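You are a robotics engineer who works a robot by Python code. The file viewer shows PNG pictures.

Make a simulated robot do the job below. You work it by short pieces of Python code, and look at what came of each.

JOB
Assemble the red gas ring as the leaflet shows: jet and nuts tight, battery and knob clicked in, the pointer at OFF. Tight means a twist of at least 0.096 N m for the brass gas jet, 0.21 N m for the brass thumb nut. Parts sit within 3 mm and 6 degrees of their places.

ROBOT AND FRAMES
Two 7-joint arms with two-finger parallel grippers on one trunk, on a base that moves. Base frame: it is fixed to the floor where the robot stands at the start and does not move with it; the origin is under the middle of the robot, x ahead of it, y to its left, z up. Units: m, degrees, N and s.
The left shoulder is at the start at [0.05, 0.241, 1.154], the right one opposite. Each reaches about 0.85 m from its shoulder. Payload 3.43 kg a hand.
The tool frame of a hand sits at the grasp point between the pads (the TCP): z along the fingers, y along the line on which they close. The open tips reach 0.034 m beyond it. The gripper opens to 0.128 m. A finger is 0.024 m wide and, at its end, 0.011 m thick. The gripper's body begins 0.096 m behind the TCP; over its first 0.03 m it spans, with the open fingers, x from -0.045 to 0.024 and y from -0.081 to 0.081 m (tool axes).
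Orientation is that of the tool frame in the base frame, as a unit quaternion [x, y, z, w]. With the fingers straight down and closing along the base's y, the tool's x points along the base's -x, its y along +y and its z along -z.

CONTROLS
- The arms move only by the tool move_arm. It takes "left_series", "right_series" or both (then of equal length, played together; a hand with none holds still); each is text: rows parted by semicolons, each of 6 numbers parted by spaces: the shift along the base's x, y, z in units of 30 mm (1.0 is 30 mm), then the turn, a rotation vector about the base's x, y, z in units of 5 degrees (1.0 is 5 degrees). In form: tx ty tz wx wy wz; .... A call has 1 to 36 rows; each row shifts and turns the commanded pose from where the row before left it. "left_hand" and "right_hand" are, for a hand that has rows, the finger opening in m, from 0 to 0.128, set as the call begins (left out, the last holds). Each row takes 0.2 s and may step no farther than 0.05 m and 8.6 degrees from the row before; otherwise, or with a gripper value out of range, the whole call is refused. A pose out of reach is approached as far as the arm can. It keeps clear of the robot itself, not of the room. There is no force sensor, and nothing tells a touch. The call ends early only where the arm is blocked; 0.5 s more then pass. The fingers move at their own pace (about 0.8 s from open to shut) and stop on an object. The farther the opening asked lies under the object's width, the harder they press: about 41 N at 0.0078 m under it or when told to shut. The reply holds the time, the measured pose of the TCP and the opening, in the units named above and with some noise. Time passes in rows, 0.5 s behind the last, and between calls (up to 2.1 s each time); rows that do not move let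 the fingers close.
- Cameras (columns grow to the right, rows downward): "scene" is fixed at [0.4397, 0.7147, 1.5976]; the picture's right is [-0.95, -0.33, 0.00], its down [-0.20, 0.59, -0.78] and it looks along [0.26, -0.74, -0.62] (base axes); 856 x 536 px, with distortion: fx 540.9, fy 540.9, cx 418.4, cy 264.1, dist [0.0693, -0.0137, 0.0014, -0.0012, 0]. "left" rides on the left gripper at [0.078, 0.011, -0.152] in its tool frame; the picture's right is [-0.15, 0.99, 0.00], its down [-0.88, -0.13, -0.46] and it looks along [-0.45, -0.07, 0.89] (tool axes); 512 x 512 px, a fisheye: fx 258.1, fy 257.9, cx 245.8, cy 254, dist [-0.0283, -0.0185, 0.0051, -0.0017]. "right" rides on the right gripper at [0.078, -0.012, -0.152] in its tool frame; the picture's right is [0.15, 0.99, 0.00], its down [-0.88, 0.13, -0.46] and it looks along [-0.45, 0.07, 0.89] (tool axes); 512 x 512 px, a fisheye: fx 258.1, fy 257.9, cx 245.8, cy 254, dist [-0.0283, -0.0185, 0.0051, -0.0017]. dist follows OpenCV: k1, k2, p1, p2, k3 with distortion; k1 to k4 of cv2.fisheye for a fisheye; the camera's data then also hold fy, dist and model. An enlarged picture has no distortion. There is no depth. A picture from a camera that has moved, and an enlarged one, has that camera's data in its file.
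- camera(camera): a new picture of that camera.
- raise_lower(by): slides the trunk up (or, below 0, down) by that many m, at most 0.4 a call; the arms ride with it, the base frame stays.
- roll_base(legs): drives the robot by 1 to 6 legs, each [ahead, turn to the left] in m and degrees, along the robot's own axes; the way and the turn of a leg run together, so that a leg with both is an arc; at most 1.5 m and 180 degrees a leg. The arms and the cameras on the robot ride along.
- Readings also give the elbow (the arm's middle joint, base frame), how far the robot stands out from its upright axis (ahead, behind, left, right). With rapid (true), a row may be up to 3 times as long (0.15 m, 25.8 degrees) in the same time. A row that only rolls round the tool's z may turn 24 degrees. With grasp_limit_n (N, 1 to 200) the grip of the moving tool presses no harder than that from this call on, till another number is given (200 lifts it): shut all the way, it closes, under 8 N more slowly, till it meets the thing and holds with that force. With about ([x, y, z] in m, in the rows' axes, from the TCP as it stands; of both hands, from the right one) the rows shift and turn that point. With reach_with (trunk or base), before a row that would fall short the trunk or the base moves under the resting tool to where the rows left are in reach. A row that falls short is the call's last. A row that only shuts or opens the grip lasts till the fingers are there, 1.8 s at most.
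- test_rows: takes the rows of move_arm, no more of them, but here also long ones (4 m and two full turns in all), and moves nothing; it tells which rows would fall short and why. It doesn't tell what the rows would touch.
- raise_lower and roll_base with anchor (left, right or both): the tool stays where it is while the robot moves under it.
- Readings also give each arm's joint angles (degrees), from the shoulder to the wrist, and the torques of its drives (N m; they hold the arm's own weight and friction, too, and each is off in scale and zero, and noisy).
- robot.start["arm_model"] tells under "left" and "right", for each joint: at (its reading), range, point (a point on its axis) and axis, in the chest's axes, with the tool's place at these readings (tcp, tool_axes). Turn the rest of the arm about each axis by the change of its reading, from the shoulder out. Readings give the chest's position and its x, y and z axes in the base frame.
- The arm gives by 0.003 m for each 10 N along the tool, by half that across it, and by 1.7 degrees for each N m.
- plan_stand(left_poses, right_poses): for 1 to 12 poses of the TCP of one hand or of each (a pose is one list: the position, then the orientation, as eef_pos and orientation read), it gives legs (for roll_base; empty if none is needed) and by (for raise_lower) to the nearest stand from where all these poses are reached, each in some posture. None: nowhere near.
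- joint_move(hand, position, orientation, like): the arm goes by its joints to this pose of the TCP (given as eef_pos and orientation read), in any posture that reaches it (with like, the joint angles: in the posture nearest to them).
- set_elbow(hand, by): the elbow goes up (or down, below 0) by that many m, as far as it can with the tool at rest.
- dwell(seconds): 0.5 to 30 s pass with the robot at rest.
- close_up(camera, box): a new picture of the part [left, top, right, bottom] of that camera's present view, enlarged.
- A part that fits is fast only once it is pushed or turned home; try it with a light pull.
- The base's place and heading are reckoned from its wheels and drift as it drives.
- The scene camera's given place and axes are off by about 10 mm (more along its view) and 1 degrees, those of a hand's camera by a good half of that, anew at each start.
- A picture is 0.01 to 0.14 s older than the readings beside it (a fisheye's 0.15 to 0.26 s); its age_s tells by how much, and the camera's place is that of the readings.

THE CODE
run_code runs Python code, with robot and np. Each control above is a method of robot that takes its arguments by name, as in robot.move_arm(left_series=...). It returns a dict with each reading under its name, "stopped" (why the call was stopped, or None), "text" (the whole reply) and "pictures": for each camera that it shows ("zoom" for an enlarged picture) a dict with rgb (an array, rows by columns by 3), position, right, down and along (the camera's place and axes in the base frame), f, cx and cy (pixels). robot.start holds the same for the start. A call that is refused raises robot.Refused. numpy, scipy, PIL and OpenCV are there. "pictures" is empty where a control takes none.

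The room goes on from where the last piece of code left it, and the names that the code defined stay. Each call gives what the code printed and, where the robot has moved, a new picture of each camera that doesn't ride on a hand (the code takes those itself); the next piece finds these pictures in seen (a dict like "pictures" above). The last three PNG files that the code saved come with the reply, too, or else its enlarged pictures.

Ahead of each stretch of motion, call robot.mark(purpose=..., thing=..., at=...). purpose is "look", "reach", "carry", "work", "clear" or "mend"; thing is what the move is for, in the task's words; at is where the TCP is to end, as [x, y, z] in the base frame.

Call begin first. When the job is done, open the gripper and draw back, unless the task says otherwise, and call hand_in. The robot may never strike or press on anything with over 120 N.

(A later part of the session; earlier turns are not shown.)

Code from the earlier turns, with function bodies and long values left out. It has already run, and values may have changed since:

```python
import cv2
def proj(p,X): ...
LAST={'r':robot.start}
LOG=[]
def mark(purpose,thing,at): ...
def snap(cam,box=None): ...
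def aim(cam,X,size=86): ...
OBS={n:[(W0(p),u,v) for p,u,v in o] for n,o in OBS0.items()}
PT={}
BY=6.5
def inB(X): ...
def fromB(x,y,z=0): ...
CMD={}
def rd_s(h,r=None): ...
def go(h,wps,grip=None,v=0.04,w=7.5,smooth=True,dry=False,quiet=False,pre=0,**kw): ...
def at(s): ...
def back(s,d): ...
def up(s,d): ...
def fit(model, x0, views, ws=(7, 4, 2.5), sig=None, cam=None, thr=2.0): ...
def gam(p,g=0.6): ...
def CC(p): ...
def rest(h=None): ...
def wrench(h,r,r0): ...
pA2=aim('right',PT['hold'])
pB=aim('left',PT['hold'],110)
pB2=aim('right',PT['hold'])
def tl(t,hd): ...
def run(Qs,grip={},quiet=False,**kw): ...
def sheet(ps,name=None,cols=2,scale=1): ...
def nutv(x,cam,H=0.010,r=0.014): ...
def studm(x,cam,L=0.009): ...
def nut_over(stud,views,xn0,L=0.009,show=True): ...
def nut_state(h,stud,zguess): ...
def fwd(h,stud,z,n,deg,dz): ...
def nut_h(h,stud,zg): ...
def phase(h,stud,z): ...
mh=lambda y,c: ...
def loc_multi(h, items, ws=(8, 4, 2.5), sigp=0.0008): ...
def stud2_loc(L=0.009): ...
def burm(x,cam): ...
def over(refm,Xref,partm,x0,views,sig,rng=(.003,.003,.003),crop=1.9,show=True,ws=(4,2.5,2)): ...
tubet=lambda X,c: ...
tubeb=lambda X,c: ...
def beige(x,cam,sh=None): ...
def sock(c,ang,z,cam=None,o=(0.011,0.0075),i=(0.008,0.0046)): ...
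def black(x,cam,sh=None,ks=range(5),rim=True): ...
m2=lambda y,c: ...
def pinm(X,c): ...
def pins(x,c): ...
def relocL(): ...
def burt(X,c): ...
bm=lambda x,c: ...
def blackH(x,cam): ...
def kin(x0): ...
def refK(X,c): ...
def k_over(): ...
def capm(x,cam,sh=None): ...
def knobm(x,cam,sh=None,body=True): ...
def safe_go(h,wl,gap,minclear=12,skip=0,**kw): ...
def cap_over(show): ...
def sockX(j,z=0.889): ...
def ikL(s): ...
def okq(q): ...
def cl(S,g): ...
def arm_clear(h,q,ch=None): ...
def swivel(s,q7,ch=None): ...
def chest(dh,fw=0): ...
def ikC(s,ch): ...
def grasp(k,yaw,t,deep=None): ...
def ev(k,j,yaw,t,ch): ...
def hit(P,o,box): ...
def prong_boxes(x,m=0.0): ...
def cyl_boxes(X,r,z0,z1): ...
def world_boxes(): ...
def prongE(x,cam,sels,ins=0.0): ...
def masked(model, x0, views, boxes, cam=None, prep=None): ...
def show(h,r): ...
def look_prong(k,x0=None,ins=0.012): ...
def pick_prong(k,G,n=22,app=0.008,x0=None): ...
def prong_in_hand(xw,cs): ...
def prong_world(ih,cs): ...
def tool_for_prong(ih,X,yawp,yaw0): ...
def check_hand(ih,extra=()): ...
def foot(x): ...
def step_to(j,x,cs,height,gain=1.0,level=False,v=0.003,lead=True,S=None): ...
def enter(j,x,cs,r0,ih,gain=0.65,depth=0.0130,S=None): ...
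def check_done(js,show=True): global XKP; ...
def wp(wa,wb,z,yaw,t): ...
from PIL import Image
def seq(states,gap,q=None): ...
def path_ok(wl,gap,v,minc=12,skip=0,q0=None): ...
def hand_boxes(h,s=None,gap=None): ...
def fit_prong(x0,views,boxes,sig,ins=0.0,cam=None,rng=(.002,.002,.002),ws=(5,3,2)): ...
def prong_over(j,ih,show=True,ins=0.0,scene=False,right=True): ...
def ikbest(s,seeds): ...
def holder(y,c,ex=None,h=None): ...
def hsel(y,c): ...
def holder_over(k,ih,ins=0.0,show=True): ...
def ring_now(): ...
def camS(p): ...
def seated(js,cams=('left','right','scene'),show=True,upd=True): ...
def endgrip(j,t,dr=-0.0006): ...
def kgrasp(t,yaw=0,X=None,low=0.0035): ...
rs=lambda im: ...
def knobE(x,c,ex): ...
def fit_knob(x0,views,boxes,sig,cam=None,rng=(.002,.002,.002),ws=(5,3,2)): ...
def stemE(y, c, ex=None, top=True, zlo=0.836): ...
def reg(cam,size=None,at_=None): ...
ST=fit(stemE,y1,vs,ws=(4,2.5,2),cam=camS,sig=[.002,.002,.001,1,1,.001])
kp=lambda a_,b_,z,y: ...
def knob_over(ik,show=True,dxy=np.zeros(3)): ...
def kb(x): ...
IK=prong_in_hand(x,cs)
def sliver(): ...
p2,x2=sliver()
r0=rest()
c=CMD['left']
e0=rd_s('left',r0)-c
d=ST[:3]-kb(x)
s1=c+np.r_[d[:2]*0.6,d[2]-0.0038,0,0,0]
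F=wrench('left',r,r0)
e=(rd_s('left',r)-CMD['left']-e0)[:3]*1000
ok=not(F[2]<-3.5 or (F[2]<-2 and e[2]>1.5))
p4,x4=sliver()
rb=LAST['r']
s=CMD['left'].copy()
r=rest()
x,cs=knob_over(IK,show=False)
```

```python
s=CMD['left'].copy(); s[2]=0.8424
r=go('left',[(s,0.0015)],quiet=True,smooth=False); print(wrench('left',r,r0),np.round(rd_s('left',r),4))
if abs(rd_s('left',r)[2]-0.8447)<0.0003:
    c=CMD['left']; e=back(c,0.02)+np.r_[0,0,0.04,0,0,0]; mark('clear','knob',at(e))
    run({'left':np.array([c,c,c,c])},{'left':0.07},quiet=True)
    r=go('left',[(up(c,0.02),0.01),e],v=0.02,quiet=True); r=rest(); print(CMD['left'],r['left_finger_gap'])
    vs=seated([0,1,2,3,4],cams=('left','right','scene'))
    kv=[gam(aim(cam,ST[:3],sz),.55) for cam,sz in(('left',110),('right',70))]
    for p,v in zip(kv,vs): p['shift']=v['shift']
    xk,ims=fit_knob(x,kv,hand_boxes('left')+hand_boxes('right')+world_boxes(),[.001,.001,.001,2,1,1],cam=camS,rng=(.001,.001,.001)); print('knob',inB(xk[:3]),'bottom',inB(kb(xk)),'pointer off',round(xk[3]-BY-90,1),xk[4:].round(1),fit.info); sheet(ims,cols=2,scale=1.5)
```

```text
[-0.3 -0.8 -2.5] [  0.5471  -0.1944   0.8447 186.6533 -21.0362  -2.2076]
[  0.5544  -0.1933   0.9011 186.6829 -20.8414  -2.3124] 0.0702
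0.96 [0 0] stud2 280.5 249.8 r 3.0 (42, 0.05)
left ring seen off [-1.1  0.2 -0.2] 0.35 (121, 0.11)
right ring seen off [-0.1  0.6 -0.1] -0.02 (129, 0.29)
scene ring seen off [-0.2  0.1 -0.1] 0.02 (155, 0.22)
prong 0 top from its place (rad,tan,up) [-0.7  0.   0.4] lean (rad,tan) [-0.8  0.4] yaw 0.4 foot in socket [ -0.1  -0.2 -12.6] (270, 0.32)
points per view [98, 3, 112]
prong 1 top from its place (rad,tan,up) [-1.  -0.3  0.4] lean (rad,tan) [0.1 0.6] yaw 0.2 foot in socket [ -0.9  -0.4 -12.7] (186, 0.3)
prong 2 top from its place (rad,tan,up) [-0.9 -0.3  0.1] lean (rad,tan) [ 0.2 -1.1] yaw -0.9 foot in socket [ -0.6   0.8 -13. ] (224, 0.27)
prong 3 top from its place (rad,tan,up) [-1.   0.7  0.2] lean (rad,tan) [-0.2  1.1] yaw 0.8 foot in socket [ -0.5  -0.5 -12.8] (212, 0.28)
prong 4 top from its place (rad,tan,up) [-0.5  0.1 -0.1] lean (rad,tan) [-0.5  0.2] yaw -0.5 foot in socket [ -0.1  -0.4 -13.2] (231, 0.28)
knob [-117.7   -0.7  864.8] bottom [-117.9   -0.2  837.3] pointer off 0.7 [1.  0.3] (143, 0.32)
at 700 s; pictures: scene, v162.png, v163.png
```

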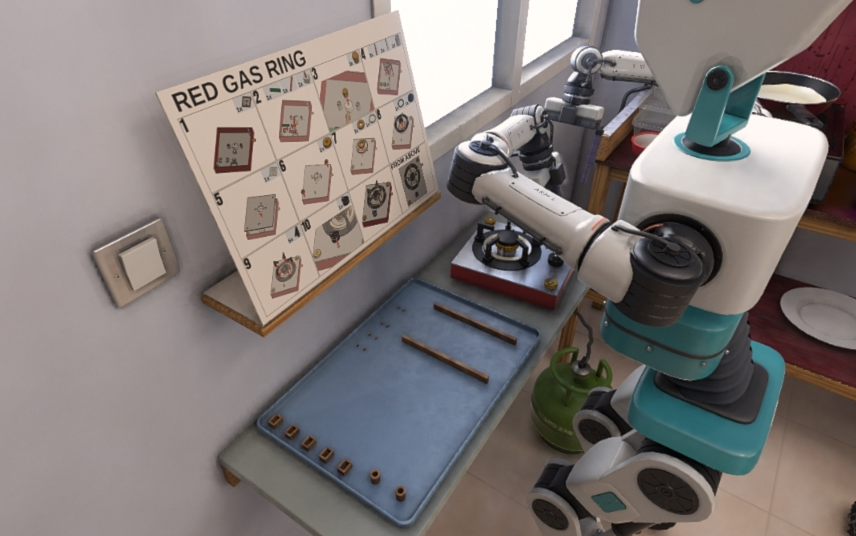

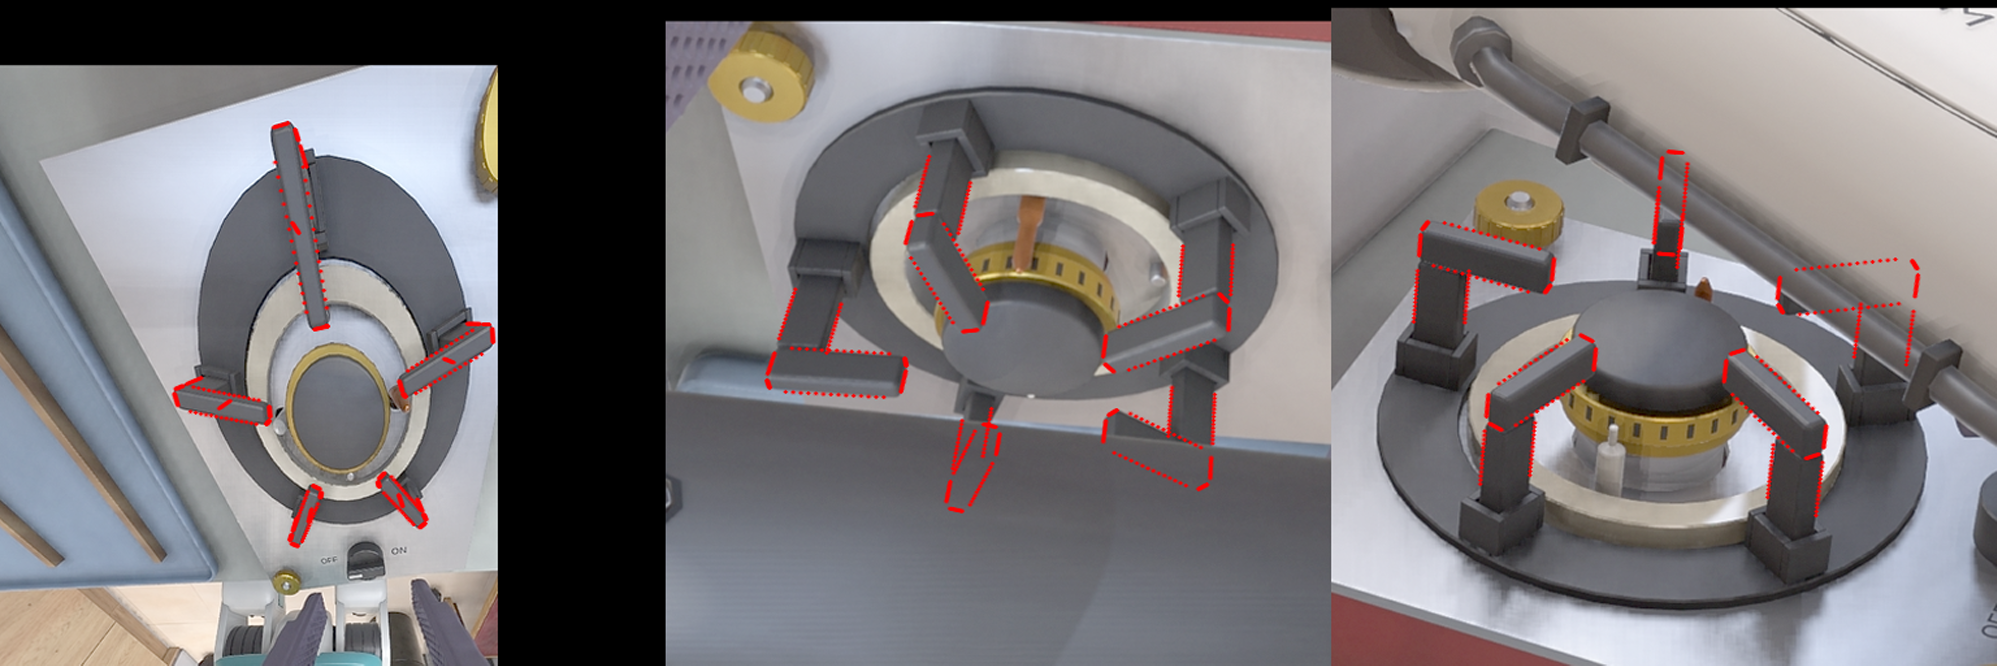

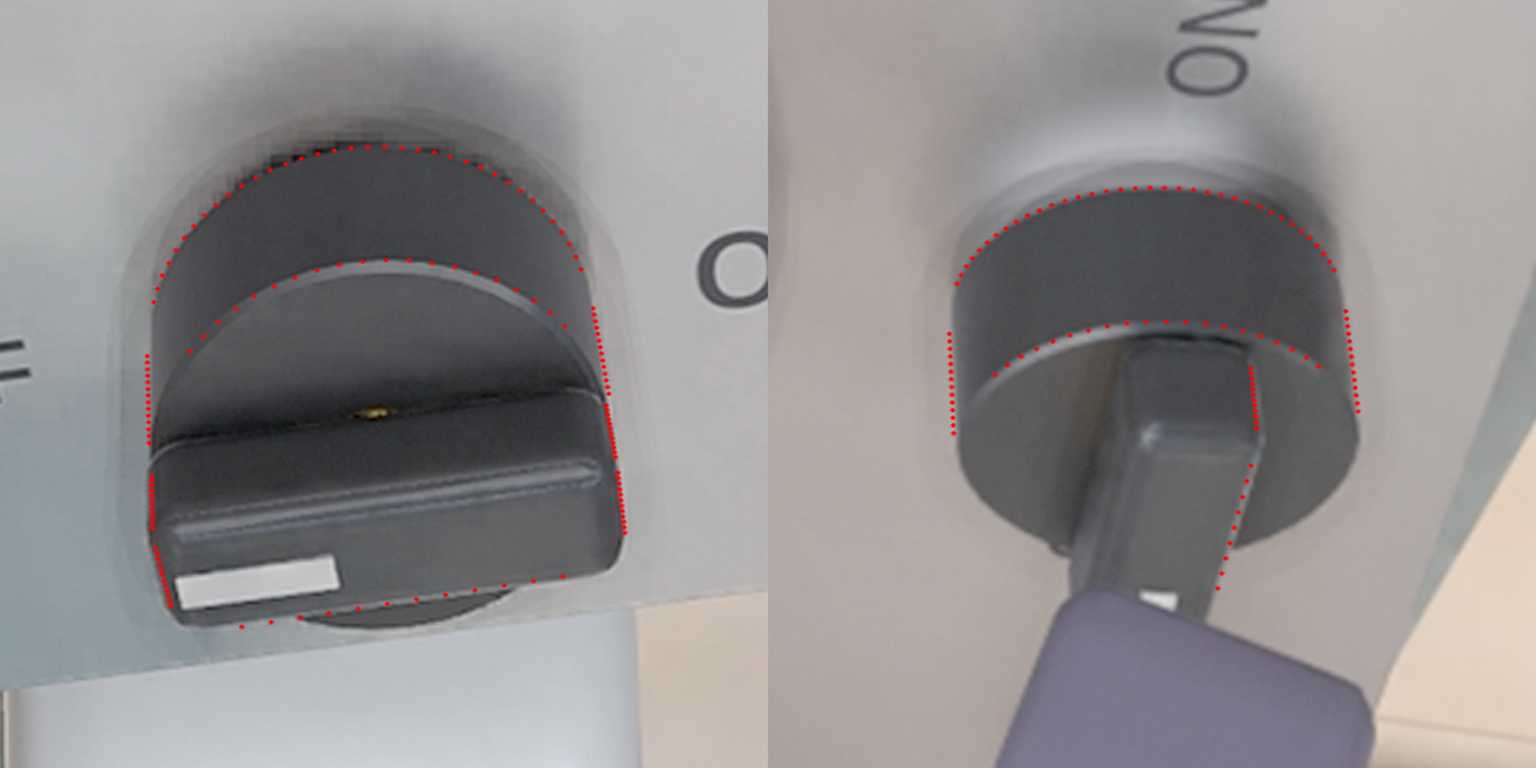

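```python
for i,rr in enumerate(LOG[:75]):
    try: print(i,rr['time'],'L',np.round(rr['left_eef_pos'],4),rr['left_finger_gap'],'R',np.round(rr['right_eef_pos'],4),rr['right_finger_gap'],rr['chest axes'][0][2])
    except Exception as e: print(i,'err',e)
```

```text
0 4.3 L [0.3296 0.2045 1.0551] 0.1277 R [ 0.3396 -0.1519  1.0586] 0.1277 0.0
1 8.7 L [0.589  0.0044 1.0561] 0.1277 R [ 0.5161 -0.3453  1.058 ] 0.1277 0.0003
2 10.9 L [0.7812 0.0068 0.8465] 0.0644 R [ 0.5163 -0.3441  1.0571] 0.1277 0.0
3 11.4 L [0.7811 0.0067 0.8469] 0.0644 R [ 0.5163 -0.344   1.057 ] 0.1277 0.0
4 12.7 L [0.8007 0.0034 0.8218] 0.0644 R [ 0.5163 -0.344   1.0571] 0.1277 0.0
5 13.8 L [0.8007 0.0033 0.8217] 0.049 R [ 0.5163 -0.3441  1.057 ] 0.1277 0.0
6 14.3 L [0.8007 0.0033 0.8217] 0.049 R [ 0.5163 -0.3441  1.0571] 0.1277 0.0
7 18.1 L [ 0.5315 -0.2743  0.866 ] 0.049 R [ 0.445  -0.5523  0.9547] 0.1277 0.0
8 18.6 L [ 0.5315 -0.2742  0.866 ] 0.049 R [ 0.445  -0.5524  0.9547] 0.1277 0.0
9 20.0 L [ 0.5291 -0.2738  0.8373] 0.049 R [ 0.445  -0.5522  0.9548] 0.1277 0.0002
10 20.5 L [ 0.5292 -0.2738  0.8373] 0.049 R [ 0.4449 -0.5522  0.9547] 0.1277 0.0002
11 21.3 L [ 0.5291 -0.2738  0.8373] 0.054 R [ 0.4449 -0.5522  0.9547] 0.1277 0.0002
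12 22.4 L [ 0.5239 -0.2725  0.8497] 0.054 R [ 0.445  -0.5523  0.9548] 0.1277 0.0
13 25.0 L [ 0.5239 -0.2731  0.8488] 0.0 R [ 0.445  -0.5523  0.9547] 0.1277 0.0
14 25.5 L [ 0.524  -0.2731  0.8488] 0.0 R [ 0.445  -0.5523  0.9547] 0.1277 0.0
15 26.4 L [ 0.523  -0.2727  0.8409] 0.0 R [ 0.4449 -0.552   0.9548] 0.1277 0.0004
16 26.9 L [ 0.5228 -0.2726  0.8408] 0.0 R [ 0.4445 -0.5518  0.955 ] 0.1277 0.0011
17 28.2 L [ 0.5244 -0.2736  0.8473] 0.0 R [ 0.4451 -0.5524  0.9548] 0.1277 0.0
18 28.9 L [ 0.5244 -0.2735  0.8469] 0.0544 R [ 0.445  -0.5525  0.9546] 0.1277 0.0
19 30.0 L [ 0.5224 -0.2734  0.8388] 0.0542 R [ 0.4448 -0.5523  0.9548] 0.1277 0.0003
20 31.7 L [ 0.5223 -0.2736  0.8388] 0.0495 R [ 0.4449 -0.5524  0.9546] 0.1277 0.0002
21 32.2 L [ 0.5223 -0.2736  0.8388] 0.0496 R [ 0.4449 -0.5524  0.9546] 0.1277 0.0002
22 32.8 L [ 0.5225 -0.2734  0.8389] 0.0496 R [ 0.4449 -0.5527  0.9543] 0.1277 -0.0001
23 33.3 L [ 0.5226 -0.2734  0.8393] 0.0496 R [ 0.445  -0.5526  0.9546] 0.1277 -0.0001
24 34.1 L [ 0.525  -0.2716  0.842 ] 0.054 R [ 0.4451 -0.5524  0.9545] 0.1277 0.0
25 38.3 L [0.8053 0.139  0.8785] 0.054 R [ 0.445  -0.5524  0.9545] 0.1277 0.0
26 38.8 L [0.805  0.1386 0.8787] 0.054 R [ 0.445  -0.5524  0.9545] 0.1277 0.0
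27 40.3 L [0.8218 0.132  0.8504] 0.0296 R [ 0.445  -0.5525  0.9545] 0.1277 0.0
28 41.6 L [0.8232 0.1331 0.85  ] 0.0067 R [ 0.445  -0.5524  0.9545] 0.1277 0.0
29 42.1 L [0.8232 0.1331 0.85  ] 0.0067 R [ 0.445  -0.5524  0.9545] 0.1277 0.0
30 47.0 L [ 0.4829 -0.315   0.8742] 0.0067 R [ 0.445  -0.5525  0.9545] 0.1277 0.0
31 47.5 L [ 0.483  -0.3151  0.8743] 0.0067 R [ 0.445  -0.5525  0.9545] 0.1277 0.0
32 48.4 L [ 0.4817 -0.3146  0.8669] 0.0067 R [ 0.445  -0.5525  0.9545] 0.1277 -0.0001
33 49.3 L [ 0.4808 -0.314   0.8608] 0.0067 R [ 0.445  -0.5525  0.9545] 0.1277 -0.0001
34 49.9 L [ 0.4821 -0.3157  0.8582] 0.0067 R [ 0.4448 -0.5521  0.9548] 0.1277 0.0004
35 50.2 L [ 0.4821 -0.3157  0.8582] 0.0067 R [ 0.4448 -0.5523  0.9545] 0.1277 0.0002
36 51.0 L [ 0.4817 -0.3153  0.8563] 0.0237 R [ 0.4449 -0.5525  0.9546] 0.1277 0.0001
37 52.1 L [ 0.4839 -0.3031  0.8961] 0.0237 R [ 0.445  -0.5524  0.9545] 0.1277 0.0
38 57.3 L [ 0.6053 -0.0528  0.8741] 0.106 R [ 0.445  -0.5524  0.9546] 0.1277 0.0
39 57.8 L [ 0.6052 -0.0529  0.8742] 0.106 R [ 0.445  -0.5525  0.9545] 0.1277 0.0
40 59.2 L [ 0.605  -0.0545  0.8391] 0.0998 R [ 0.445  -0.5525  0.9545] 0.1277 0.0001
41 59.7 L [ 0.605  -0.0545  0.839 ] 0.0998 R [ 0.4449 -0.5525  0.9545] 0.1277 0.0001
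42 60.2 L [ 0.6053 -0.0533  0.8391] 0.0998 R [ 0.445  -0.5524  0.9545] 0.1277 0.0
43 61.4 L [ 0.6052 -0.0533  0.8392] 0.087 R [ 0.4449 -0.5524  0.9545] 0.1277 0.0002
44 61.9 L [ 0.6052 -0.0533  0.8392] 0.087 R [ 0.4449 -0.5525  0.9545] 0.1277 0.0002
45 63.0 L [ 0.6051 -0.0524  0.8468] 0.087 R [ 0.4452 -0.5524  0.9546] 0.1277 -0.0003
46 63.5 L [ 0.6052 -0.0525  0.8468] 0.087 R [ 0.4452 -0.5524  0.9545] 0.1277 -0.0003
47 66.5 L [ 0.6051 -0.0525  0.8467] 0.087 R [ 0.4452 -0.5524  0.9545] 0.1277 -0.0003
48 69.8 L [0.6629 0.17   0.913 ] 0.087 R [ 0.4452 -0.5523  0.9545] 0.1277 -0.0003
49 70.3 L [0.663  0.1698 0.9127] 0.087 R [ 0.4452 -0.5523  0.9545] 0.1277 -0.0003
50 74.0 L [0.6629 0.17   0.9126] 0.087 R [ 0.5359 -0.0556  0.8544] 0.0197 -0.0002
51 74.5 L [0.6629 0.17   0.9126] 0.087 R [ 0.5361 -0.0555  0.8541] 0.0197 -0.0003
52 75.7 L [0.6629 0.17   0.9127] 0.087 R [ 0.536  -0.0586  0.8218] 0.0197 -0.0003
53 76.7 L [0.6629 0.17   0.9126] 0.087 R [ 0.5358 -0.0585  0.8216] 0.0088 -0.0002
54 80.9 L [ 0.6063 -0.053   0.8412] 0.087 R [ 0.5394 -0.3371  0.8537] 0.0088 -0.0003
55 81.8 L [ 0.604  -0.052   0.8391] 0.087 R [ 0.5395 -0.3372  0.8536] 0.0088 0.0
56 82.6 L [ 0.6041 -0.0522  0.8389] 0.1004 R [ 0.5393 -0.3372  0.8535] 0.0088 0.0001
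57 83.1 L [ 0.6041 -0.0522  0.8389] 0.1004 R [ 0.5393 -0.3372  0.8536] 0.0088 0.0001
58 84.1 L [ 0.6041 -0.0522  0.8389] 0.1004 R [ 0.5367 -0.3354  0.8462] 0.0088 0.0001
59 84.9 L [ 0.6041 -0.0522  0.8389] 0.1004 R [ 0.5382 -0.3343  0.8396] 0.0088 0.0001
60 85.6 L [ 0.6041 -0.0521  0.8389] 0.1004 R [ 0.5376 -0.3341  0.8361] 0.0088 0.0001
61 86.1 L [ 0.6038 -0.052   0.8389] 0.1004 R [ 0.5376 -0.3341  0.836 ] 0.0088 0.0004
62 86.6 L [ 0.6036 -0.0519  0.8389] 0.1004 R [ 0.5377 -0.3348  0.8329] 0.0199 0.0001
63 90.4 L [0.6268 0.289  0.9184] 0.1004 R [ 0.7453 -0.1252  0.8562] 0.0199 0.0
64 90.9 L [0.6268 0.2891 0.9183] 0.1004 R [ 0.7452 -0.1253  0.8563] 0.0199 0.0
65 92.9 L [0.6268 0.2891 0.9183] 0.1004 R [ 0.7634 -0.1247  0.8287] 0.027 0.0
66 94.3 L [0.6268 0.2891 0.9183] 0.1004 R [ 0.7634 -0.1247  0.8285] 0.0196 0.0
67 94.8 L [0.6268 0.2891 0.9183] 0.1004 R [ 0.7634 -0.1247  0.8285] 0.0196 0.0
68 98.1 L [0.6267 0.2889 0.9185] 0.1004 R [ 0.5871 -0.3543  0.867 ] 0.0196 0.0
69 98.6 L [0.6267 0.2891 0.9184] 0.1004 R [ 0.5872 -0.3543  0.8669] 0.0196 0.0
70 99.5 L [0.6267 0.289  0.9184] 0.1004 R [ 0.5903 -0.3551  0.8606] 0.0196 0.0
71 100.2 L [0.6265 0.289  0.9186] 0.1004 R [ 0.5893 -0.3535  0.8598] 0.0196 0.0005
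72 100.8 L [0.625  0.2893 0.9179] 0.1004 R [ 0.5894 -0.3535  0.8596] 0.0197 0.0009
73 101.3 L [0.6249 0.2894 0.9179] 0.1004 R [ 0.5895 -0.3534  0.8596] 0.0196 0.001
74 102.1 L [0.6255 0.2893 0.9179] 0.1004 R [ 0.588  -0.3538  0.8584] 0.0196 -0.0001
at 700 s; pictures: none, as the robot has not moved
```

```python
import linecache
ks=sorted([k for k in linecache.cache if k.startswith('code')],key=lambda s:int(s[4:]))
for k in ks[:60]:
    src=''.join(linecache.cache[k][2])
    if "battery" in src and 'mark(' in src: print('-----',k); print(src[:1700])
for i in range(13,25): print(i,LOG[i]['time'],np.round(rd_s('left',LOG[i]),4),'F',wrench('left',LOG[i],LOG[14] if i<18 else LOG[24]),LOG[i]['left_joint torques'],LOG[i]['chest position'])
```

```text
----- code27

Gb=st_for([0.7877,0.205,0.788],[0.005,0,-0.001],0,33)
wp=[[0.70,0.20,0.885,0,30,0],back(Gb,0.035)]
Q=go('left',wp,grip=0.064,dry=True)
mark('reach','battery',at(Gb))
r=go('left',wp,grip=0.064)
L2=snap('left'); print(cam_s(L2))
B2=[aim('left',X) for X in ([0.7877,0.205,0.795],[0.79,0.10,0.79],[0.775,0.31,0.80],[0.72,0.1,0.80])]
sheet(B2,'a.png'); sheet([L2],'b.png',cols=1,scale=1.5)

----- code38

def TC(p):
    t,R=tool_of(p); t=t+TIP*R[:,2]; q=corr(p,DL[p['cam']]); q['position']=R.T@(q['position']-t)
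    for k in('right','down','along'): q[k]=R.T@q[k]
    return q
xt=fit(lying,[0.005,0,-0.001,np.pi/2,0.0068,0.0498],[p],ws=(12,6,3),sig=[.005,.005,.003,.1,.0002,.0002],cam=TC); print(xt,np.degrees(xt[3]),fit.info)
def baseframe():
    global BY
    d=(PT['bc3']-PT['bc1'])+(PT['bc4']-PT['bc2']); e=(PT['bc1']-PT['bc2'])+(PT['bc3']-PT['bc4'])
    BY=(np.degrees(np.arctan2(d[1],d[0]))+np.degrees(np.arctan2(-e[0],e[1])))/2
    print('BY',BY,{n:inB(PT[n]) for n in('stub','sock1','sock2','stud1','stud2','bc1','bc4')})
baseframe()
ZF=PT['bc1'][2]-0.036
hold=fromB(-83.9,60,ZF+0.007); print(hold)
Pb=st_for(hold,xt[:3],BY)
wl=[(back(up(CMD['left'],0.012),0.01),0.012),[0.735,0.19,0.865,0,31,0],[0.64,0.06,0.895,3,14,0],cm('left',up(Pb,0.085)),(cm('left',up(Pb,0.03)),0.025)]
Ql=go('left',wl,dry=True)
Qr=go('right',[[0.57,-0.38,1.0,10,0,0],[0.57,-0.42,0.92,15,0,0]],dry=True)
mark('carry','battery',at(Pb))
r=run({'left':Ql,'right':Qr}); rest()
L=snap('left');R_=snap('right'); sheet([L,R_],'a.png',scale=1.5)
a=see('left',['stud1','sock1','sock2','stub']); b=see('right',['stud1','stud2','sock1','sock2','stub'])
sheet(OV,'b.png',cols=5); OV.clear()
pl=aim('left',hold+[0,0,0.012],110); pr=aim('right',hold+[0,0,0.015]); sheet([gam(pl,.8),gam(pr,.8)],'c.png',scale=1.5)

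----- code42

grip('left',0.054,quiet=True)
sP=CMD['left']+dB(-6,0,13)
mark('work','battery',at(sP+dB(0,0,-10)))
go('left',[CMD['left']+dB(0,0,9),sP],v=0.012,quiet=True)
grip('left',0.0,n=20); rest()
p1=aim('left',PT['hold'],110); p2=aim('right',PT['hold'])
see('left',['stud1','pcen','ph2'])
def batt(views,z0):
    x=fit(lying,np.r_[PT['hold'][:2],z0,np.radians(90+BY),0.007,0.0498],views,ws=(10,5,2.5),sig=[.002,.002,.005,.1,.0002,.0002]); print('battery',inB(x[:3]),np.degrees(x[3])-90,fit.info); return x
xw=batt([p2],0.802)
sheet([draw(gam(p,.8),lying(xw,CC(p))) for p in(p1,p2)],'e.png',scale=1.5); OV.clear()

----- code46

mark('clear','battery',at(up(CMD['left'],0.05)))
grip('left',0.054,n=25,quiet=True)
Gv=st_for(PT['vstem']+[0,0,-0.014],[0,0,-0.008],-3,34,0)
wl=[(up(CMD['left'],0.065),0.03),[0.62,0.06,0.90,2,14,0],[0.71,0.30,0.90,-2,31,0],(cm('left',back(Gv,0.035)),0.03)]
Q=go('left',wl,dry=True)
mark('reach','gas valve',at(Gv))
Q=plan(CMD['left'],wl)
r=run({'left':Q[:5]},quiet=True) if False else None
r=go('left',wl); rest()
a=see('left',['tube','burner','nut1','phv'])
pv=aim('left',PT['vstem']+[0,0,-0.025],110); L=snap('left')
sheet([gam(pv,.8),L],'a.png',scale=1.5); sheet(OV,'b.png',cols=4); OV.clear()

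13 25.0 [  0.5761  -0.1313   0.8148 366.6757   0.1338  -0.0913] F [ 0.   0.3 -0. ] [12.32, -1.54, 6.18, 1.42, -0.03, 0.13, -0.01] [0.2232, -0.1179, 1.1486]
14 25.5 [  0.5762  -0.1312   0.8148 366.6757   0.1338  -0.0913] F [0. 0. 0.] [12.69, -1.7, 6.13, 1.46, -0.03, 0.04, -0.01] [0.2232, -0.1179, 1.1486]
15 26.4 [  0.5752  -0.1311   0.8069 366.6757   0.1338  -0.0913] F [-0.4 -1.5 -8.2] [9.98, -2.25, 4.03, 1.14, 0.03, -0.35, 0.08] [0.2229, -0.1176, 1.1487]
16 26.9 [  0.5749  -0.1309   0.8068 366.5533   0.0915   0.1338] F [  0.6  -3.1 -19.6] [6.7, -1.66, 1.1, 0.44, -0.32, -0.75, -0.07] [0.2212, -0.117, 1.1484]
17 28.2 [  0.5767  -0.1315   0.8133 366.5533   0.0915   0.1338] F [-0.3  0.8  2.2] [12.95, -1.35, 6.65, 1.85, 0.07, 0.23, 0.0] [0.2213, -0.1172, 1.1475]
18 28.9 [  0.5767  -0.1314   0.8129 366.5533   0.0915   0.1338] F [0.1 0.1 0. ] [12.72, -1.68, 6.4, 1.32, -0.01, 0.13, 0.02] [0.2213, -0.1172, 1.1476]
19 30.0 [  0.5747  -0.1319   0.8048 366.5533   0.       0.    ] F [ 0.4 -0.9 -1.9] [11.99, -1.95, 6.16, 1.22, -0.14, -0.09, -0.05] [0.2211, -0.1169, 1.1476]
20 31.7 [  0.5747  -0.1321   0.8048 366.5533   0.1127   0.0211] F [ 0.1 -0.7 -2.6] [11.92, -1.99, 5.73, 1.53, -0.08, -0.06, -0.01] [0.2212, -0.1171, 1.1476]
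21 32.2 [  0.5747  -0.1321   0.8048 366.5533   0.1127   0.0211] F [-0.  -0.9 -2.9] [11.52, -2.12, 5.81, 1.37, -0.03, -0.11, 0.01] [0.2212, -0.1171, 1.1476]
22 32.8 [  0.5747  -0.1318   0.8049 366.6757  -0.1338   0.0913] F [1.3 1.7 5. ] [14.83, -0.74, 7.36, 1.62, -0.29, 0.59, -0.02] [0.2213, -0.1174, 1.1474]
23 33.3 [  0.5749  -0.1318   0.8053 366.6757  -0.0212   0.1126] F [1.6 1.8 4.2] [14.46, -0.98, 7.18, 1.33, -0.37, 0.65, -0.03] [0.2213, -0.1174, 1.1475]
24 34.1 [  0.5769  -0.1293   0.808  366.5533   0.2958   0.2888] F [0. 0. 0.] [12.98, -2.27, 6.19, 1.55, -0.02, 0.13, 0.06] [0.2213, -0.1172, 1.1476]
at 700 s; pictures: none, as the robot has not moved
```

```python
import os,glob
print(os.getcwd(), len(glob.glob('*')), sorted(glob.glob('*'))[:30])
found={}
def scan(name,o,d=0):
    if isinstance(o,dict):
        if 'rgb' in o and 'cam' in o: found.setdefault(id(o),(name,o)); return
        if d<3:
            for k,v in list(o.items())[:3000]: scan(f'{name}[{k!r}]',v,d+1)
    elif isinstance(o,(list,tuple)) and d<3:
        for i,v in enumerate(o[:5000]): scan(f'{name}[{i}]',v,d+1)
for k,v in list(globals().items()):
    if not k.startswith('__') and k not in('found',): scan(k,v)
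L_=sorted([(o.get('pose',-1),o['cam'],n,o['rgb'].shape,round(o.get('f',0))) for n,o in found.values() if 10<=o.get('pose',-1)<=50])
print(len(found)); 
for t in L_: print(t)
```

```text
/workdir/runs/start0 184 ['a.png', 'b.png', 'base.png', 'c.png', 'd.png', 'e.png', 'leaf.png', 'm1.png', 'm10.png', 'm2.png', 'm3.png', 'm4.png', 'm5.png', 'm6.png', 'm7.png', 'm8.png', 'm9.png', 'now.json', 'pics', 'printed.txt', 'tray.png', 'v001.png', 'v002.png', 'v003.png', 'v004.png', 'v005.png', 'v006.png', 'v007.png', 'v008.png', 'v009.png']
370
(15, 'left', "OBS['pcen'][7][0]", (512, 512, 3), 576)
(15, 'left', "OBS['ph2'][11][0]", (512, 512, 3), 456)
(22, 'right', 'pA2', (512, 512, 3), 876)
(24, 'left', 'pB', (512, 512, 3), 1147)
(24, 'right', 'pB2', (512, 512, 3), 876)
(27, 'left', 'K1', (512, 512, 3), 234)
(27, 'left', "KEEP['cap']", (512, 512, 3), 1035)
(27, 'left', "KEEP['knob']", (512, 512, 3), 1132)
(27, 'left', "KEEP['pr12']", (512, 512, 3), 959)
(27, 'left', "KEEP['pr34']", (512, 512, 3), 676)
(27, 'left', "KEEP['pr5']", (512, 512, 3), 280)
(27, 'left', "KEEP['ring']", (512, 512, 3), 234)
(27, 'left', "OBS['nut1'][4][0]", (512, 512, 3), 875)
(27, 'left', "OBS['phv'][8][0]", (512, 512, 3), 557)
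(27, 'left', "OBS['tube'][4][0]", (512, 512, 3), 1390)
(27, 'left', "OBS['vstem'][3][0]", (512, 512, 3), 1123)
(30, 'left', 'pv2', (512, 512, 3), 1133)
(32, 'left', "OBS['seat'][5][0]", (512, 512, 3), 1105)
(32, 'left', "OBS['sock1'][6][0]", (512, 512, 3), 835)
(32, 'left', "OBS['sock2'][5][0]", (512, 512, 3), 1111)
(32, 'left', "OBS['stub'][5][0]", (512, 512, 3), 997)
(32, 'left', "OBS['stud1'][8][0]", (512, 512, 3), 1200)
(32, 'right', "OBS['seat'][6][0]", (512, 512, 3), 974)
(32, 'right', "OBS['sock2'][6][0]", (512, 512, 3), 1191)
(40, 'left', "OBS['nut1'][5][0]", (512, 512, 3), 896)
(40, 'left', "OBS['pcen'][8][0]", (512, 512, 3), 1475)
(40, 'left', "OBS['ph2'][12][0]", (512, 512, 3), 1498)
(40, 'left', "OBS['ph3'][7][0]", (512, 512, 3), 1278)
(40, 'left', "OBS['phv'][9][0]", (512, 512, 3), 1176)
(40, 'left', "OBS['pin1'][5][0]", (512, 512, 3), 1410)
(40, 'left', "OBS['pin2'][6][0]", (512, 512, 3), 1444)
(42, 'left', "OBS['nut1'][6][0]", (512, 512, 3), 783)
(42, 'left', "OBS['pcen'][9][0]", (512, 512, 3), 1493)
(42, 'left', "OBS['ph2'][13][0]", (512, 512, 3), 1479)
(42, 'left', "OBS['phv'][10][0]", (512, 512, 3), 1123)
(42, 'left', 'pp[0]', (512, 512, 3), 1406)
(42, 'left', 'pp[1]', (512, 512, 3), 1446)
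(45, 'left', 'pp0[0]', (512, 512, 3), 1404)
(45, 'left', 'pp0[1]', (512, 512, 3), 1446)
(47, 'left', 'pp1[0]', (512, 512, 3), 1410)
(47, 'left', 'pp1[1]', (512, 512, 3), 1444)
(50, 'left', 'L', (512, 512, 3), 258)
at 700 s; pictures: none, as the robot has not moved
```

```python
def rewarp(p,ref):
    # the same camera, other crop: resample p into ref's view
    n=ref['rgb'].shape[0]; u,v=np.meshgrid(np.arange(n),np.arange(n))
    D=np.array(ref['along'])+((u-ref['cx'])/ref['f'])[...,None]*np.array(ref['right'])+((v-ref['cy'])/ref['f'])[...,None]*np.array(ref['down'])
    z=D@np.array(p['along']); uu=(D@np.array(p['right']))/z*p['f']+p['cx']; vv=(D@np.array(p['down']))/z*p['f']+p['cy']
    return cv2.remap(p['rgb'],uu.astype(np.float32),vv.astype(np.float32),cv2.INTER_CUBIC)
ims=[pA2['rgb'],rewarp(pB2,pA2),rewarp(OBS['seat'][6][0],pA2),rewarp(OBS['sock2'][6][0],pA2)]
g=lambda im:(255*(im/255.)**0.7).astype(np.uint8)
Image.fromarray(np.vstack([np.hstack([cv2.resize(g(i),None,fx=1.5,fy=1.5,interpolation=cv2.INTER_CUBIC) for i in ims[k:k+2]]) for k in(0,2)])).save('m11.png')
print(pA2.get('age_s'),pB2.get('age_s'),pB.get('age_s'),list(pA2.keys()))
```

```text
0.206 0.208 0.23 ['position', 'right', 'down', 'along', 'f', 'cx', 'cy', 'age_s', 'rgb', 'cam', 'pose', 'rd']
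at 700 s; pictures: m11.png
```

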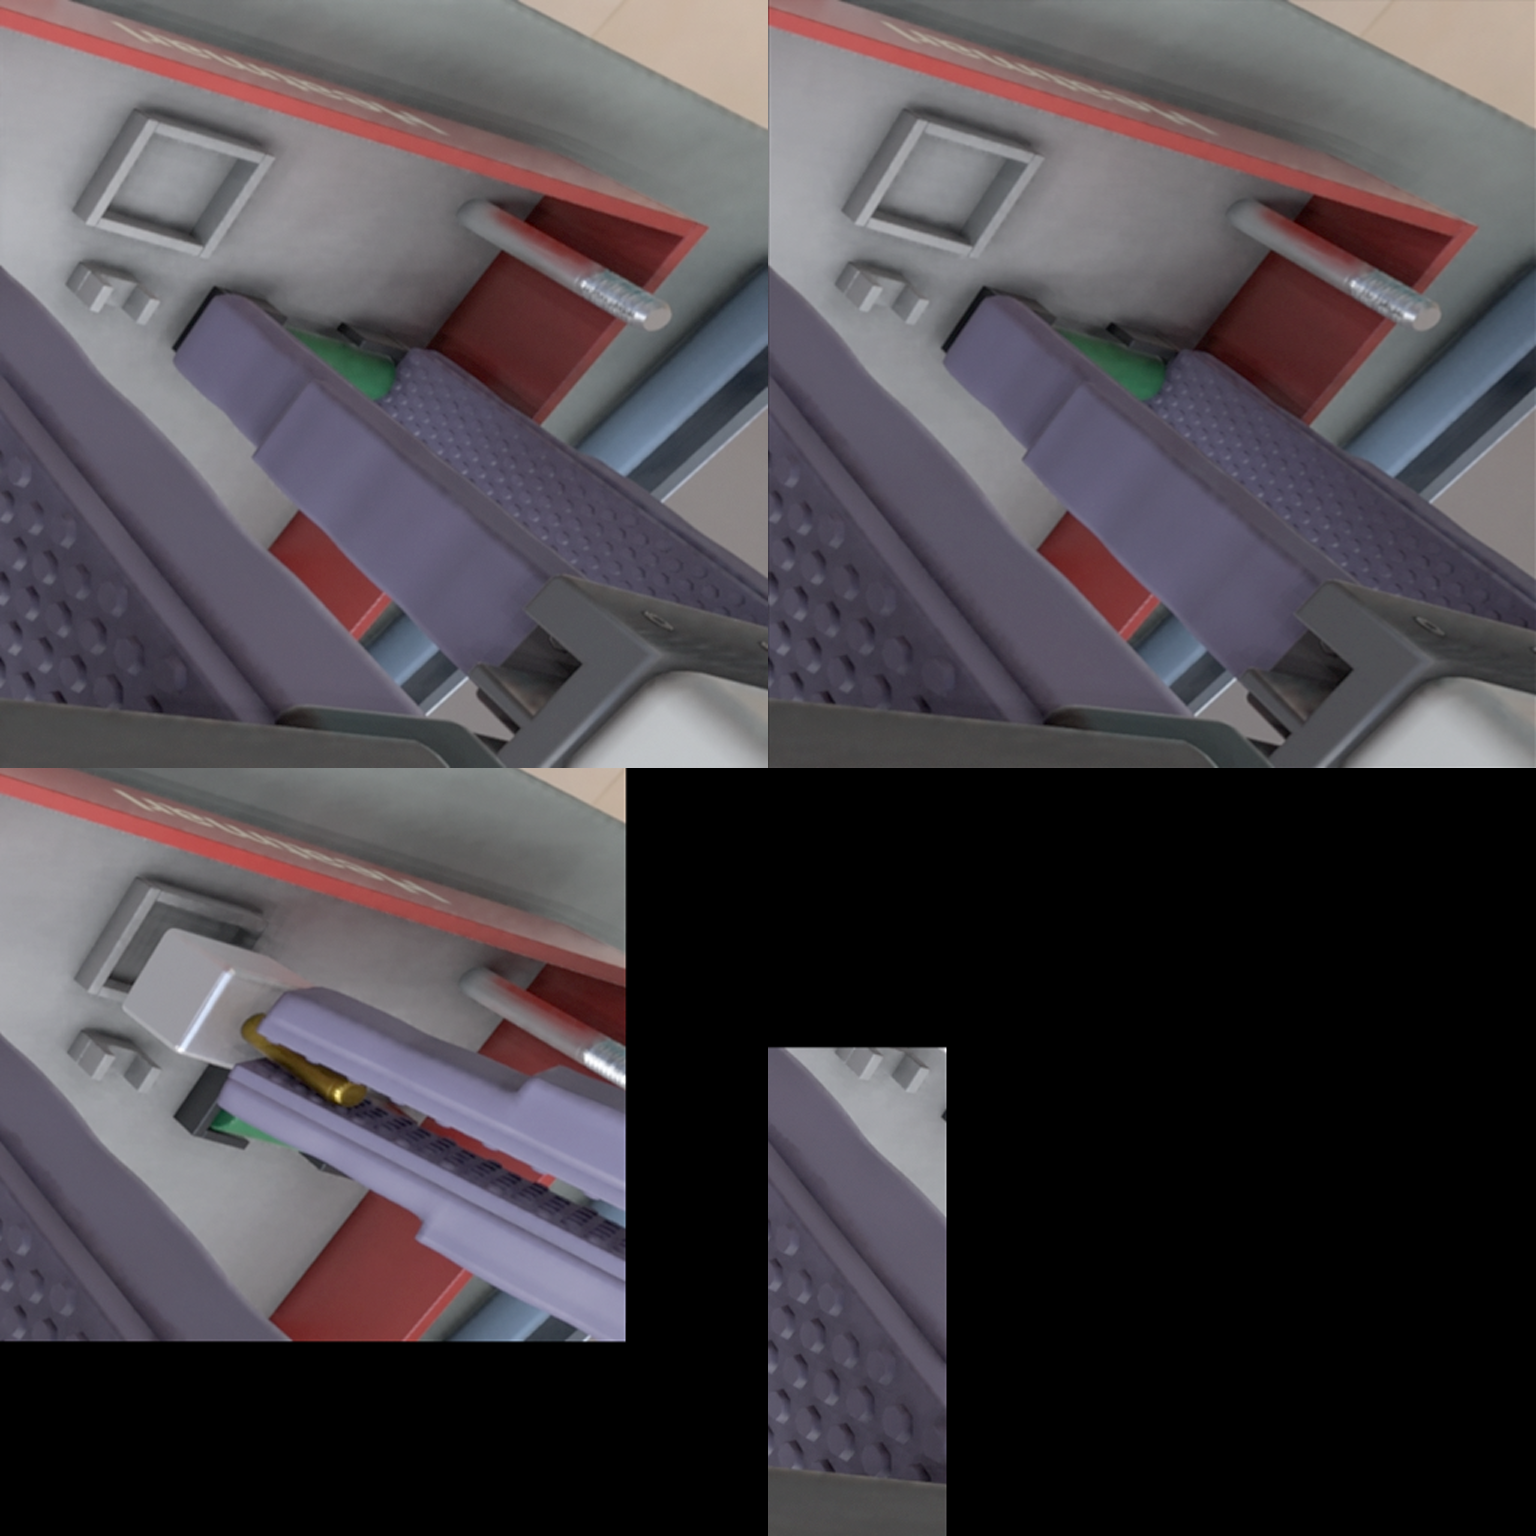

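```python
A_=cv2.cvtColor(ims[0],cv2.COLOR_RGB2GRAY).astype(np.float32); B_=cv2.cvtColor(ims[1],cv2.COLOR_RGB2GRAY).astype(np.float32)
def sh(mask,A=A_,B=B_):
    W=np.eye(2,3,dtype=np.float32); cc,W=cv2.findTransformECC(B,A,W,cv2.MOTION_TRANSLATION,(3,200,1e-6),mask.astype(np.uint8),3); return (-W[:,2]).round(2),round(cc,3)
def box(x0,y0,x1,y1): m=np.zeros(A_.shape,bool); m[int(y0/1.5):int(y1/1.5),int(x0/1.5):int(x1/1.5)]=True; return m
print('seat',sh(box(60,100,290,270))); print('stud',sh(box(560,260,690,345))); print('near finger',sh(box(240,370,330,470))); print('far pad',sh(box(430,400,520,460)))
c=CC(pA2); X=PT['hold']+[0,0,0.004]; print('px per mm up',proj(c,np.array([X+[0,0,0.001]]))-proj(c,np.array([X])))
gr=lambda im:(im[...,1].astype(np.float32)-0.5*(im[...,0].astype(np.float32)+im[...,2]))
Ga,Gb=gr(ims[0]),gr(ims[1])
for xx in(212,220,228,236,244):
    o=[]
    for G_ in(Ga,Gb):
        col=G_[212:250,xx-2:xx+3].mean(1); th=col.max()/2; i=np.argmax(col>th); o.append(i-1+(th-col[i-1])/(col[i]-col[i-1]))
    print('battery edge',xx,np.round(o,2),round(o[1]-o[0],2))
Image.fromarray(np.hstack([cv2.resize(g(i[190:290,170:310]),None,fx=6,fy=6,interpolation=cv2.INTER_CUBIC) for i in ims[:2]])).save('m12.png')
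```

```text
seat (array([ 0.84, -0.03], dtype=float32), 0.997)
stud (array([ 0.91, -0.12], dtype=float32), 0.992)
near finger (array([1.55, 1.59], dtype=float32), 0.996)
far pad (array([1.72, 1.2 ], dtype=float32), 0.974)
px per mm up [[1.61   1.3508]]
battery edge 212 [13.19 13.38] 0.19
battery edge 220 [15.93 16.22] 0.3
battery edge 228 [19.06 18.76] -0.3
battery edge 236 [23.95 23.5 ] -0.45
battery edge 244 [26.06 26.78] 0.72
at 700 s; pictures: m12.png
```

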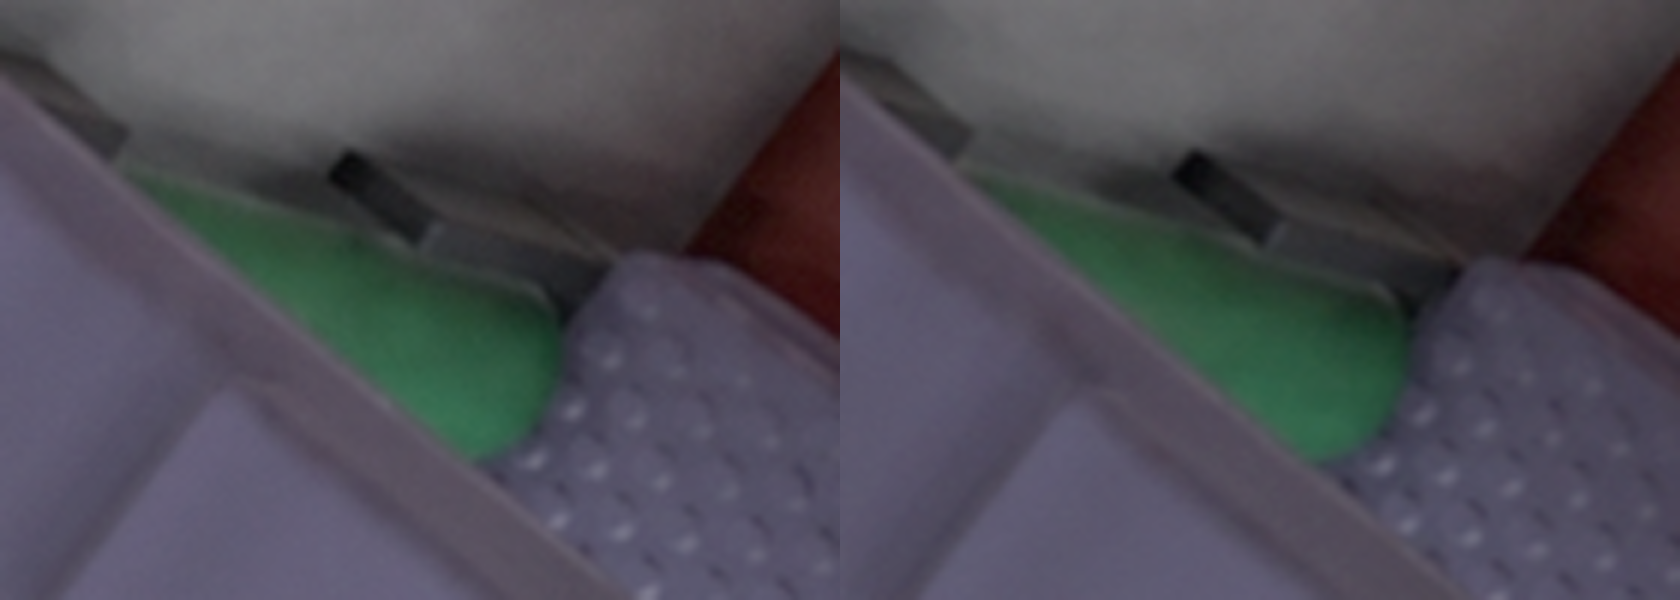

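```python
e=np.r_[0.53,0.09,0.95,140,tl(18,140)]; wl=[np.r_[0.548,-0.12,0.945,176,tl(21,176)],e]
if path_ok(wl,0.07,0.042):
    mark('clear','knob',at(e)); r=go('left',wl,v=0.042,quiet=True); r=rest(); print(r['left_joint angles'],arm_clear('left',np.array(r['left_joint angles'])))
    vs=seated([0,1,2,3,4],cams=('right','scene'),show=False); ring_now()
    p=gam(aim('scene',fromB(-28,0,0.845),125),.7); q=gam(aim('right',fromB(-28,0,0.845),190),.7)
    kv=[gam(aim(cam,ST[:3],sz),.55) for cam,sz in(('right',70),('scene',90))]
    for a_,v in zip(kv,vs): a_['shift']=v['shift']
    xk,ims=fit_knob(xk,kv,hand_boxes('right')+world_boxes(),[.001,.001,.001,2,1,1],cam=camS,rng=(.001,.001,.001)); print('knob',inB(xk[:3]),'pointer off',round(xk[3]-BY-90,1),xk[4:].round(1),fit.info)
    Image.fromarray(np.hstack([cv2.resize(i['rgb'],None,fx=760/i['rgb'].shape[0],fy=760/i['rgb'].shape[0],interpolation=cv2.INTER_CUBIC) for i in(p,q)])).save('m13.png')
```

```text
rows 10 hand {} arm 40 J2 min -6 J4 max 122 J6 83 92 J7 45 88 every row is in reach
[104.0, 35.3, -93.5, 122.1, -64.3, 100.0, 49.1] ({}, array([0.5652, 0.335 , 1.2143]))
0.97 [0 0] stud2 280.5 249.8 r 3.0 (46, 0.06)
right ring seen off [-0.1  0.7 -0.2] -0.02 (122, 0.24)
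scene ring seen off [ 1.5 -2.  -0.1] 0.0 (4, 0.0)
points per view [105, 0]
prong 0 top from its place (rad,tan,up) [-0.4  0.5 -0.3] lean (rad,tan) [-0.9 -0.5] yaw -1.3 foot in socket [  0.3   1.1 -13.4] (90, 0.32)
points per view [1, 41]
prong 1 top from its place (rad,tan,up) [-1.2  0.7 -1.1] lean (rad,tan) [0.1 0.6] yaw 0.2 foot in socket [ -1.1   0.5 -14.2] (6, 0.0)
prong 2 top from its place (rad,tan,up) [-1.3 -0.7  0.8] lean (rad,tan) [-0.5 -1.8] yaw -0.6 foot in socket [ -0.5   1.1 -12.2] (50, 0.23)
prong 3 top from its place (rad,tan,up) [-1.8 -0.  -0.1] lean (rad,tan) [-0.5  1.5] yaw -0.4 foot in socket [ -1.   -1.6 -13.1] (99, 0.39)
points per view [112, 0]
prong 4 top from its place (rad,tan,up) [-0.5 -0.2 -0.4] lean (rad,tan) [ 1.6 -1.9] yaw -1.1 foot in socket [ -2.1   1.2 -13.4] (100, 0.11)
beige [ -1.   -1.3 844.2] (7, 0.05) black [  0.3  -0.1 850.2] -0.01 (6, 0.0)
knob [-117.5   -1.   865.1] pointer off 0.4 [0.8 1.4] (110, 0.34)
at 703 s; pictures: scene, m13.png
```

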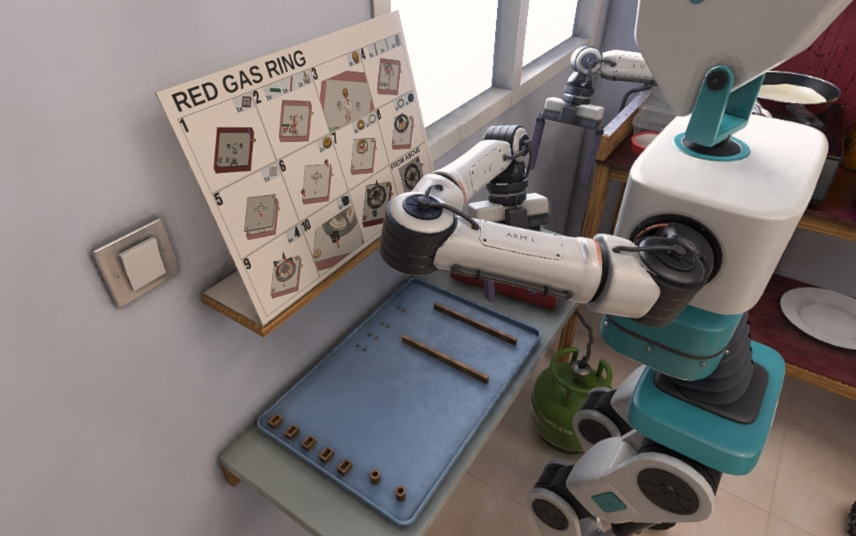

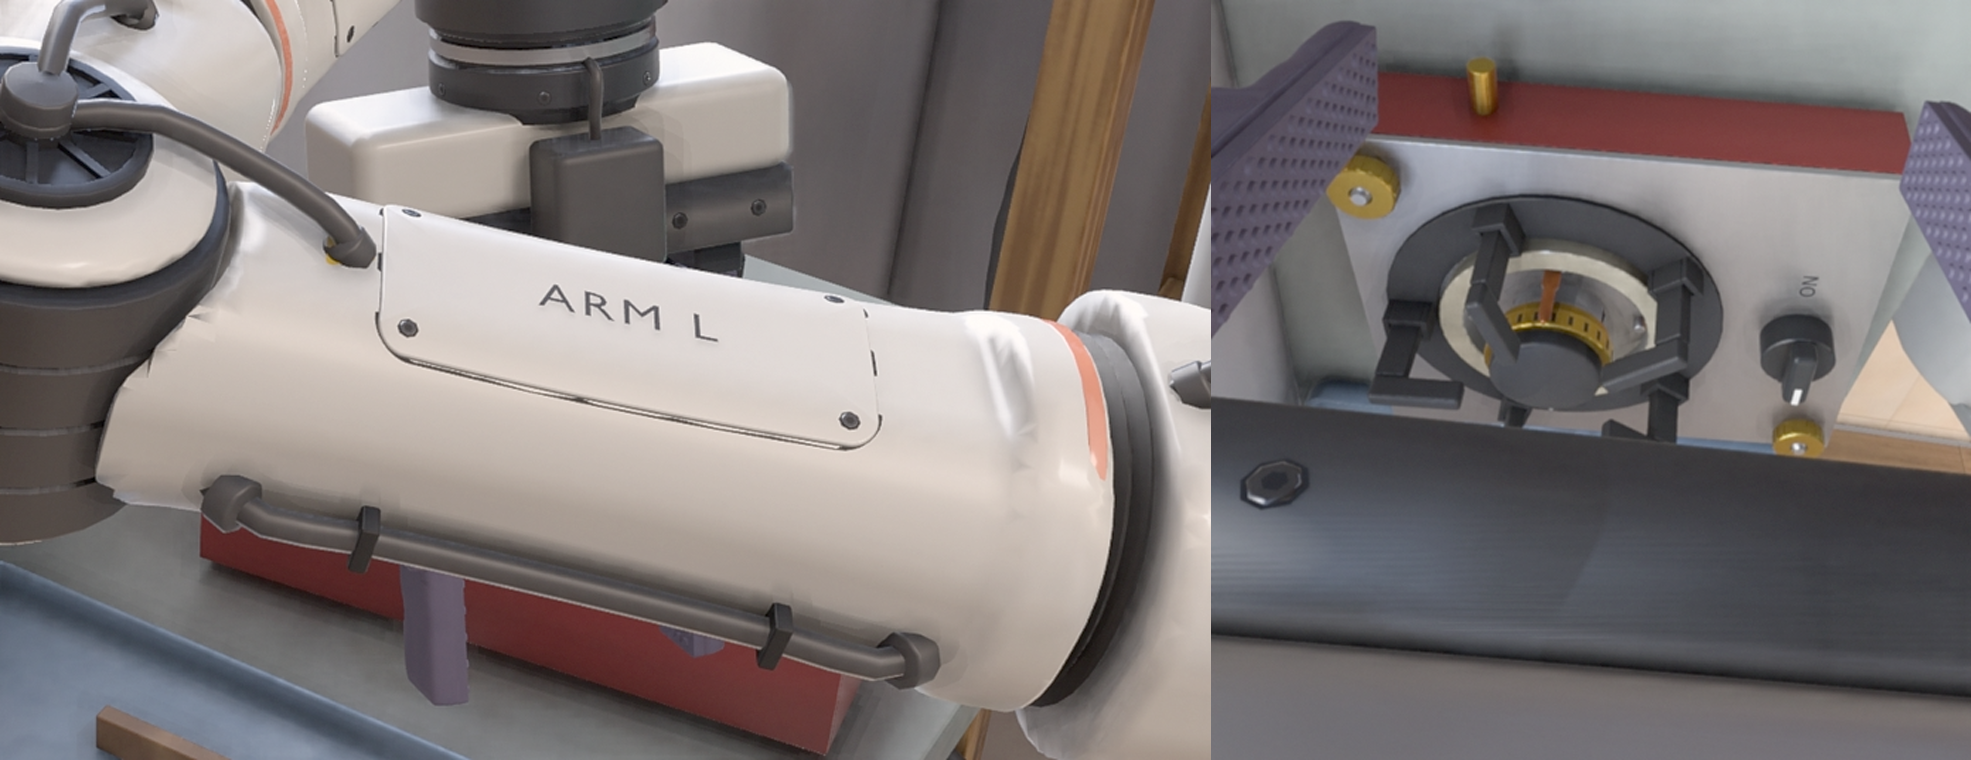

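```python
relocL(); p=snap('left'); uv=proj(CC(p),np.array([fromB(-28,0,0.85)])); print(uv)
try: q=gam(aim('left',fromB(-28,0,0.85),170),.7); out=[p['rgb'],q['rgb']]
except Exception as ex: print(ex); out=[p['rgb']]
Image.fromarray(np.hstack([cv2.resize(i,(900,900),interpolation=cv2.INTER_CUBIC) for i in out])).save('m14.png'); print(LAST['r']['left_finger_gap'],LAST['r']['right_finger_gap'])
```

```text
[[350.611  -33.4566]]
0.0702 0.1246
at 703 s; pictures: m14.png
```

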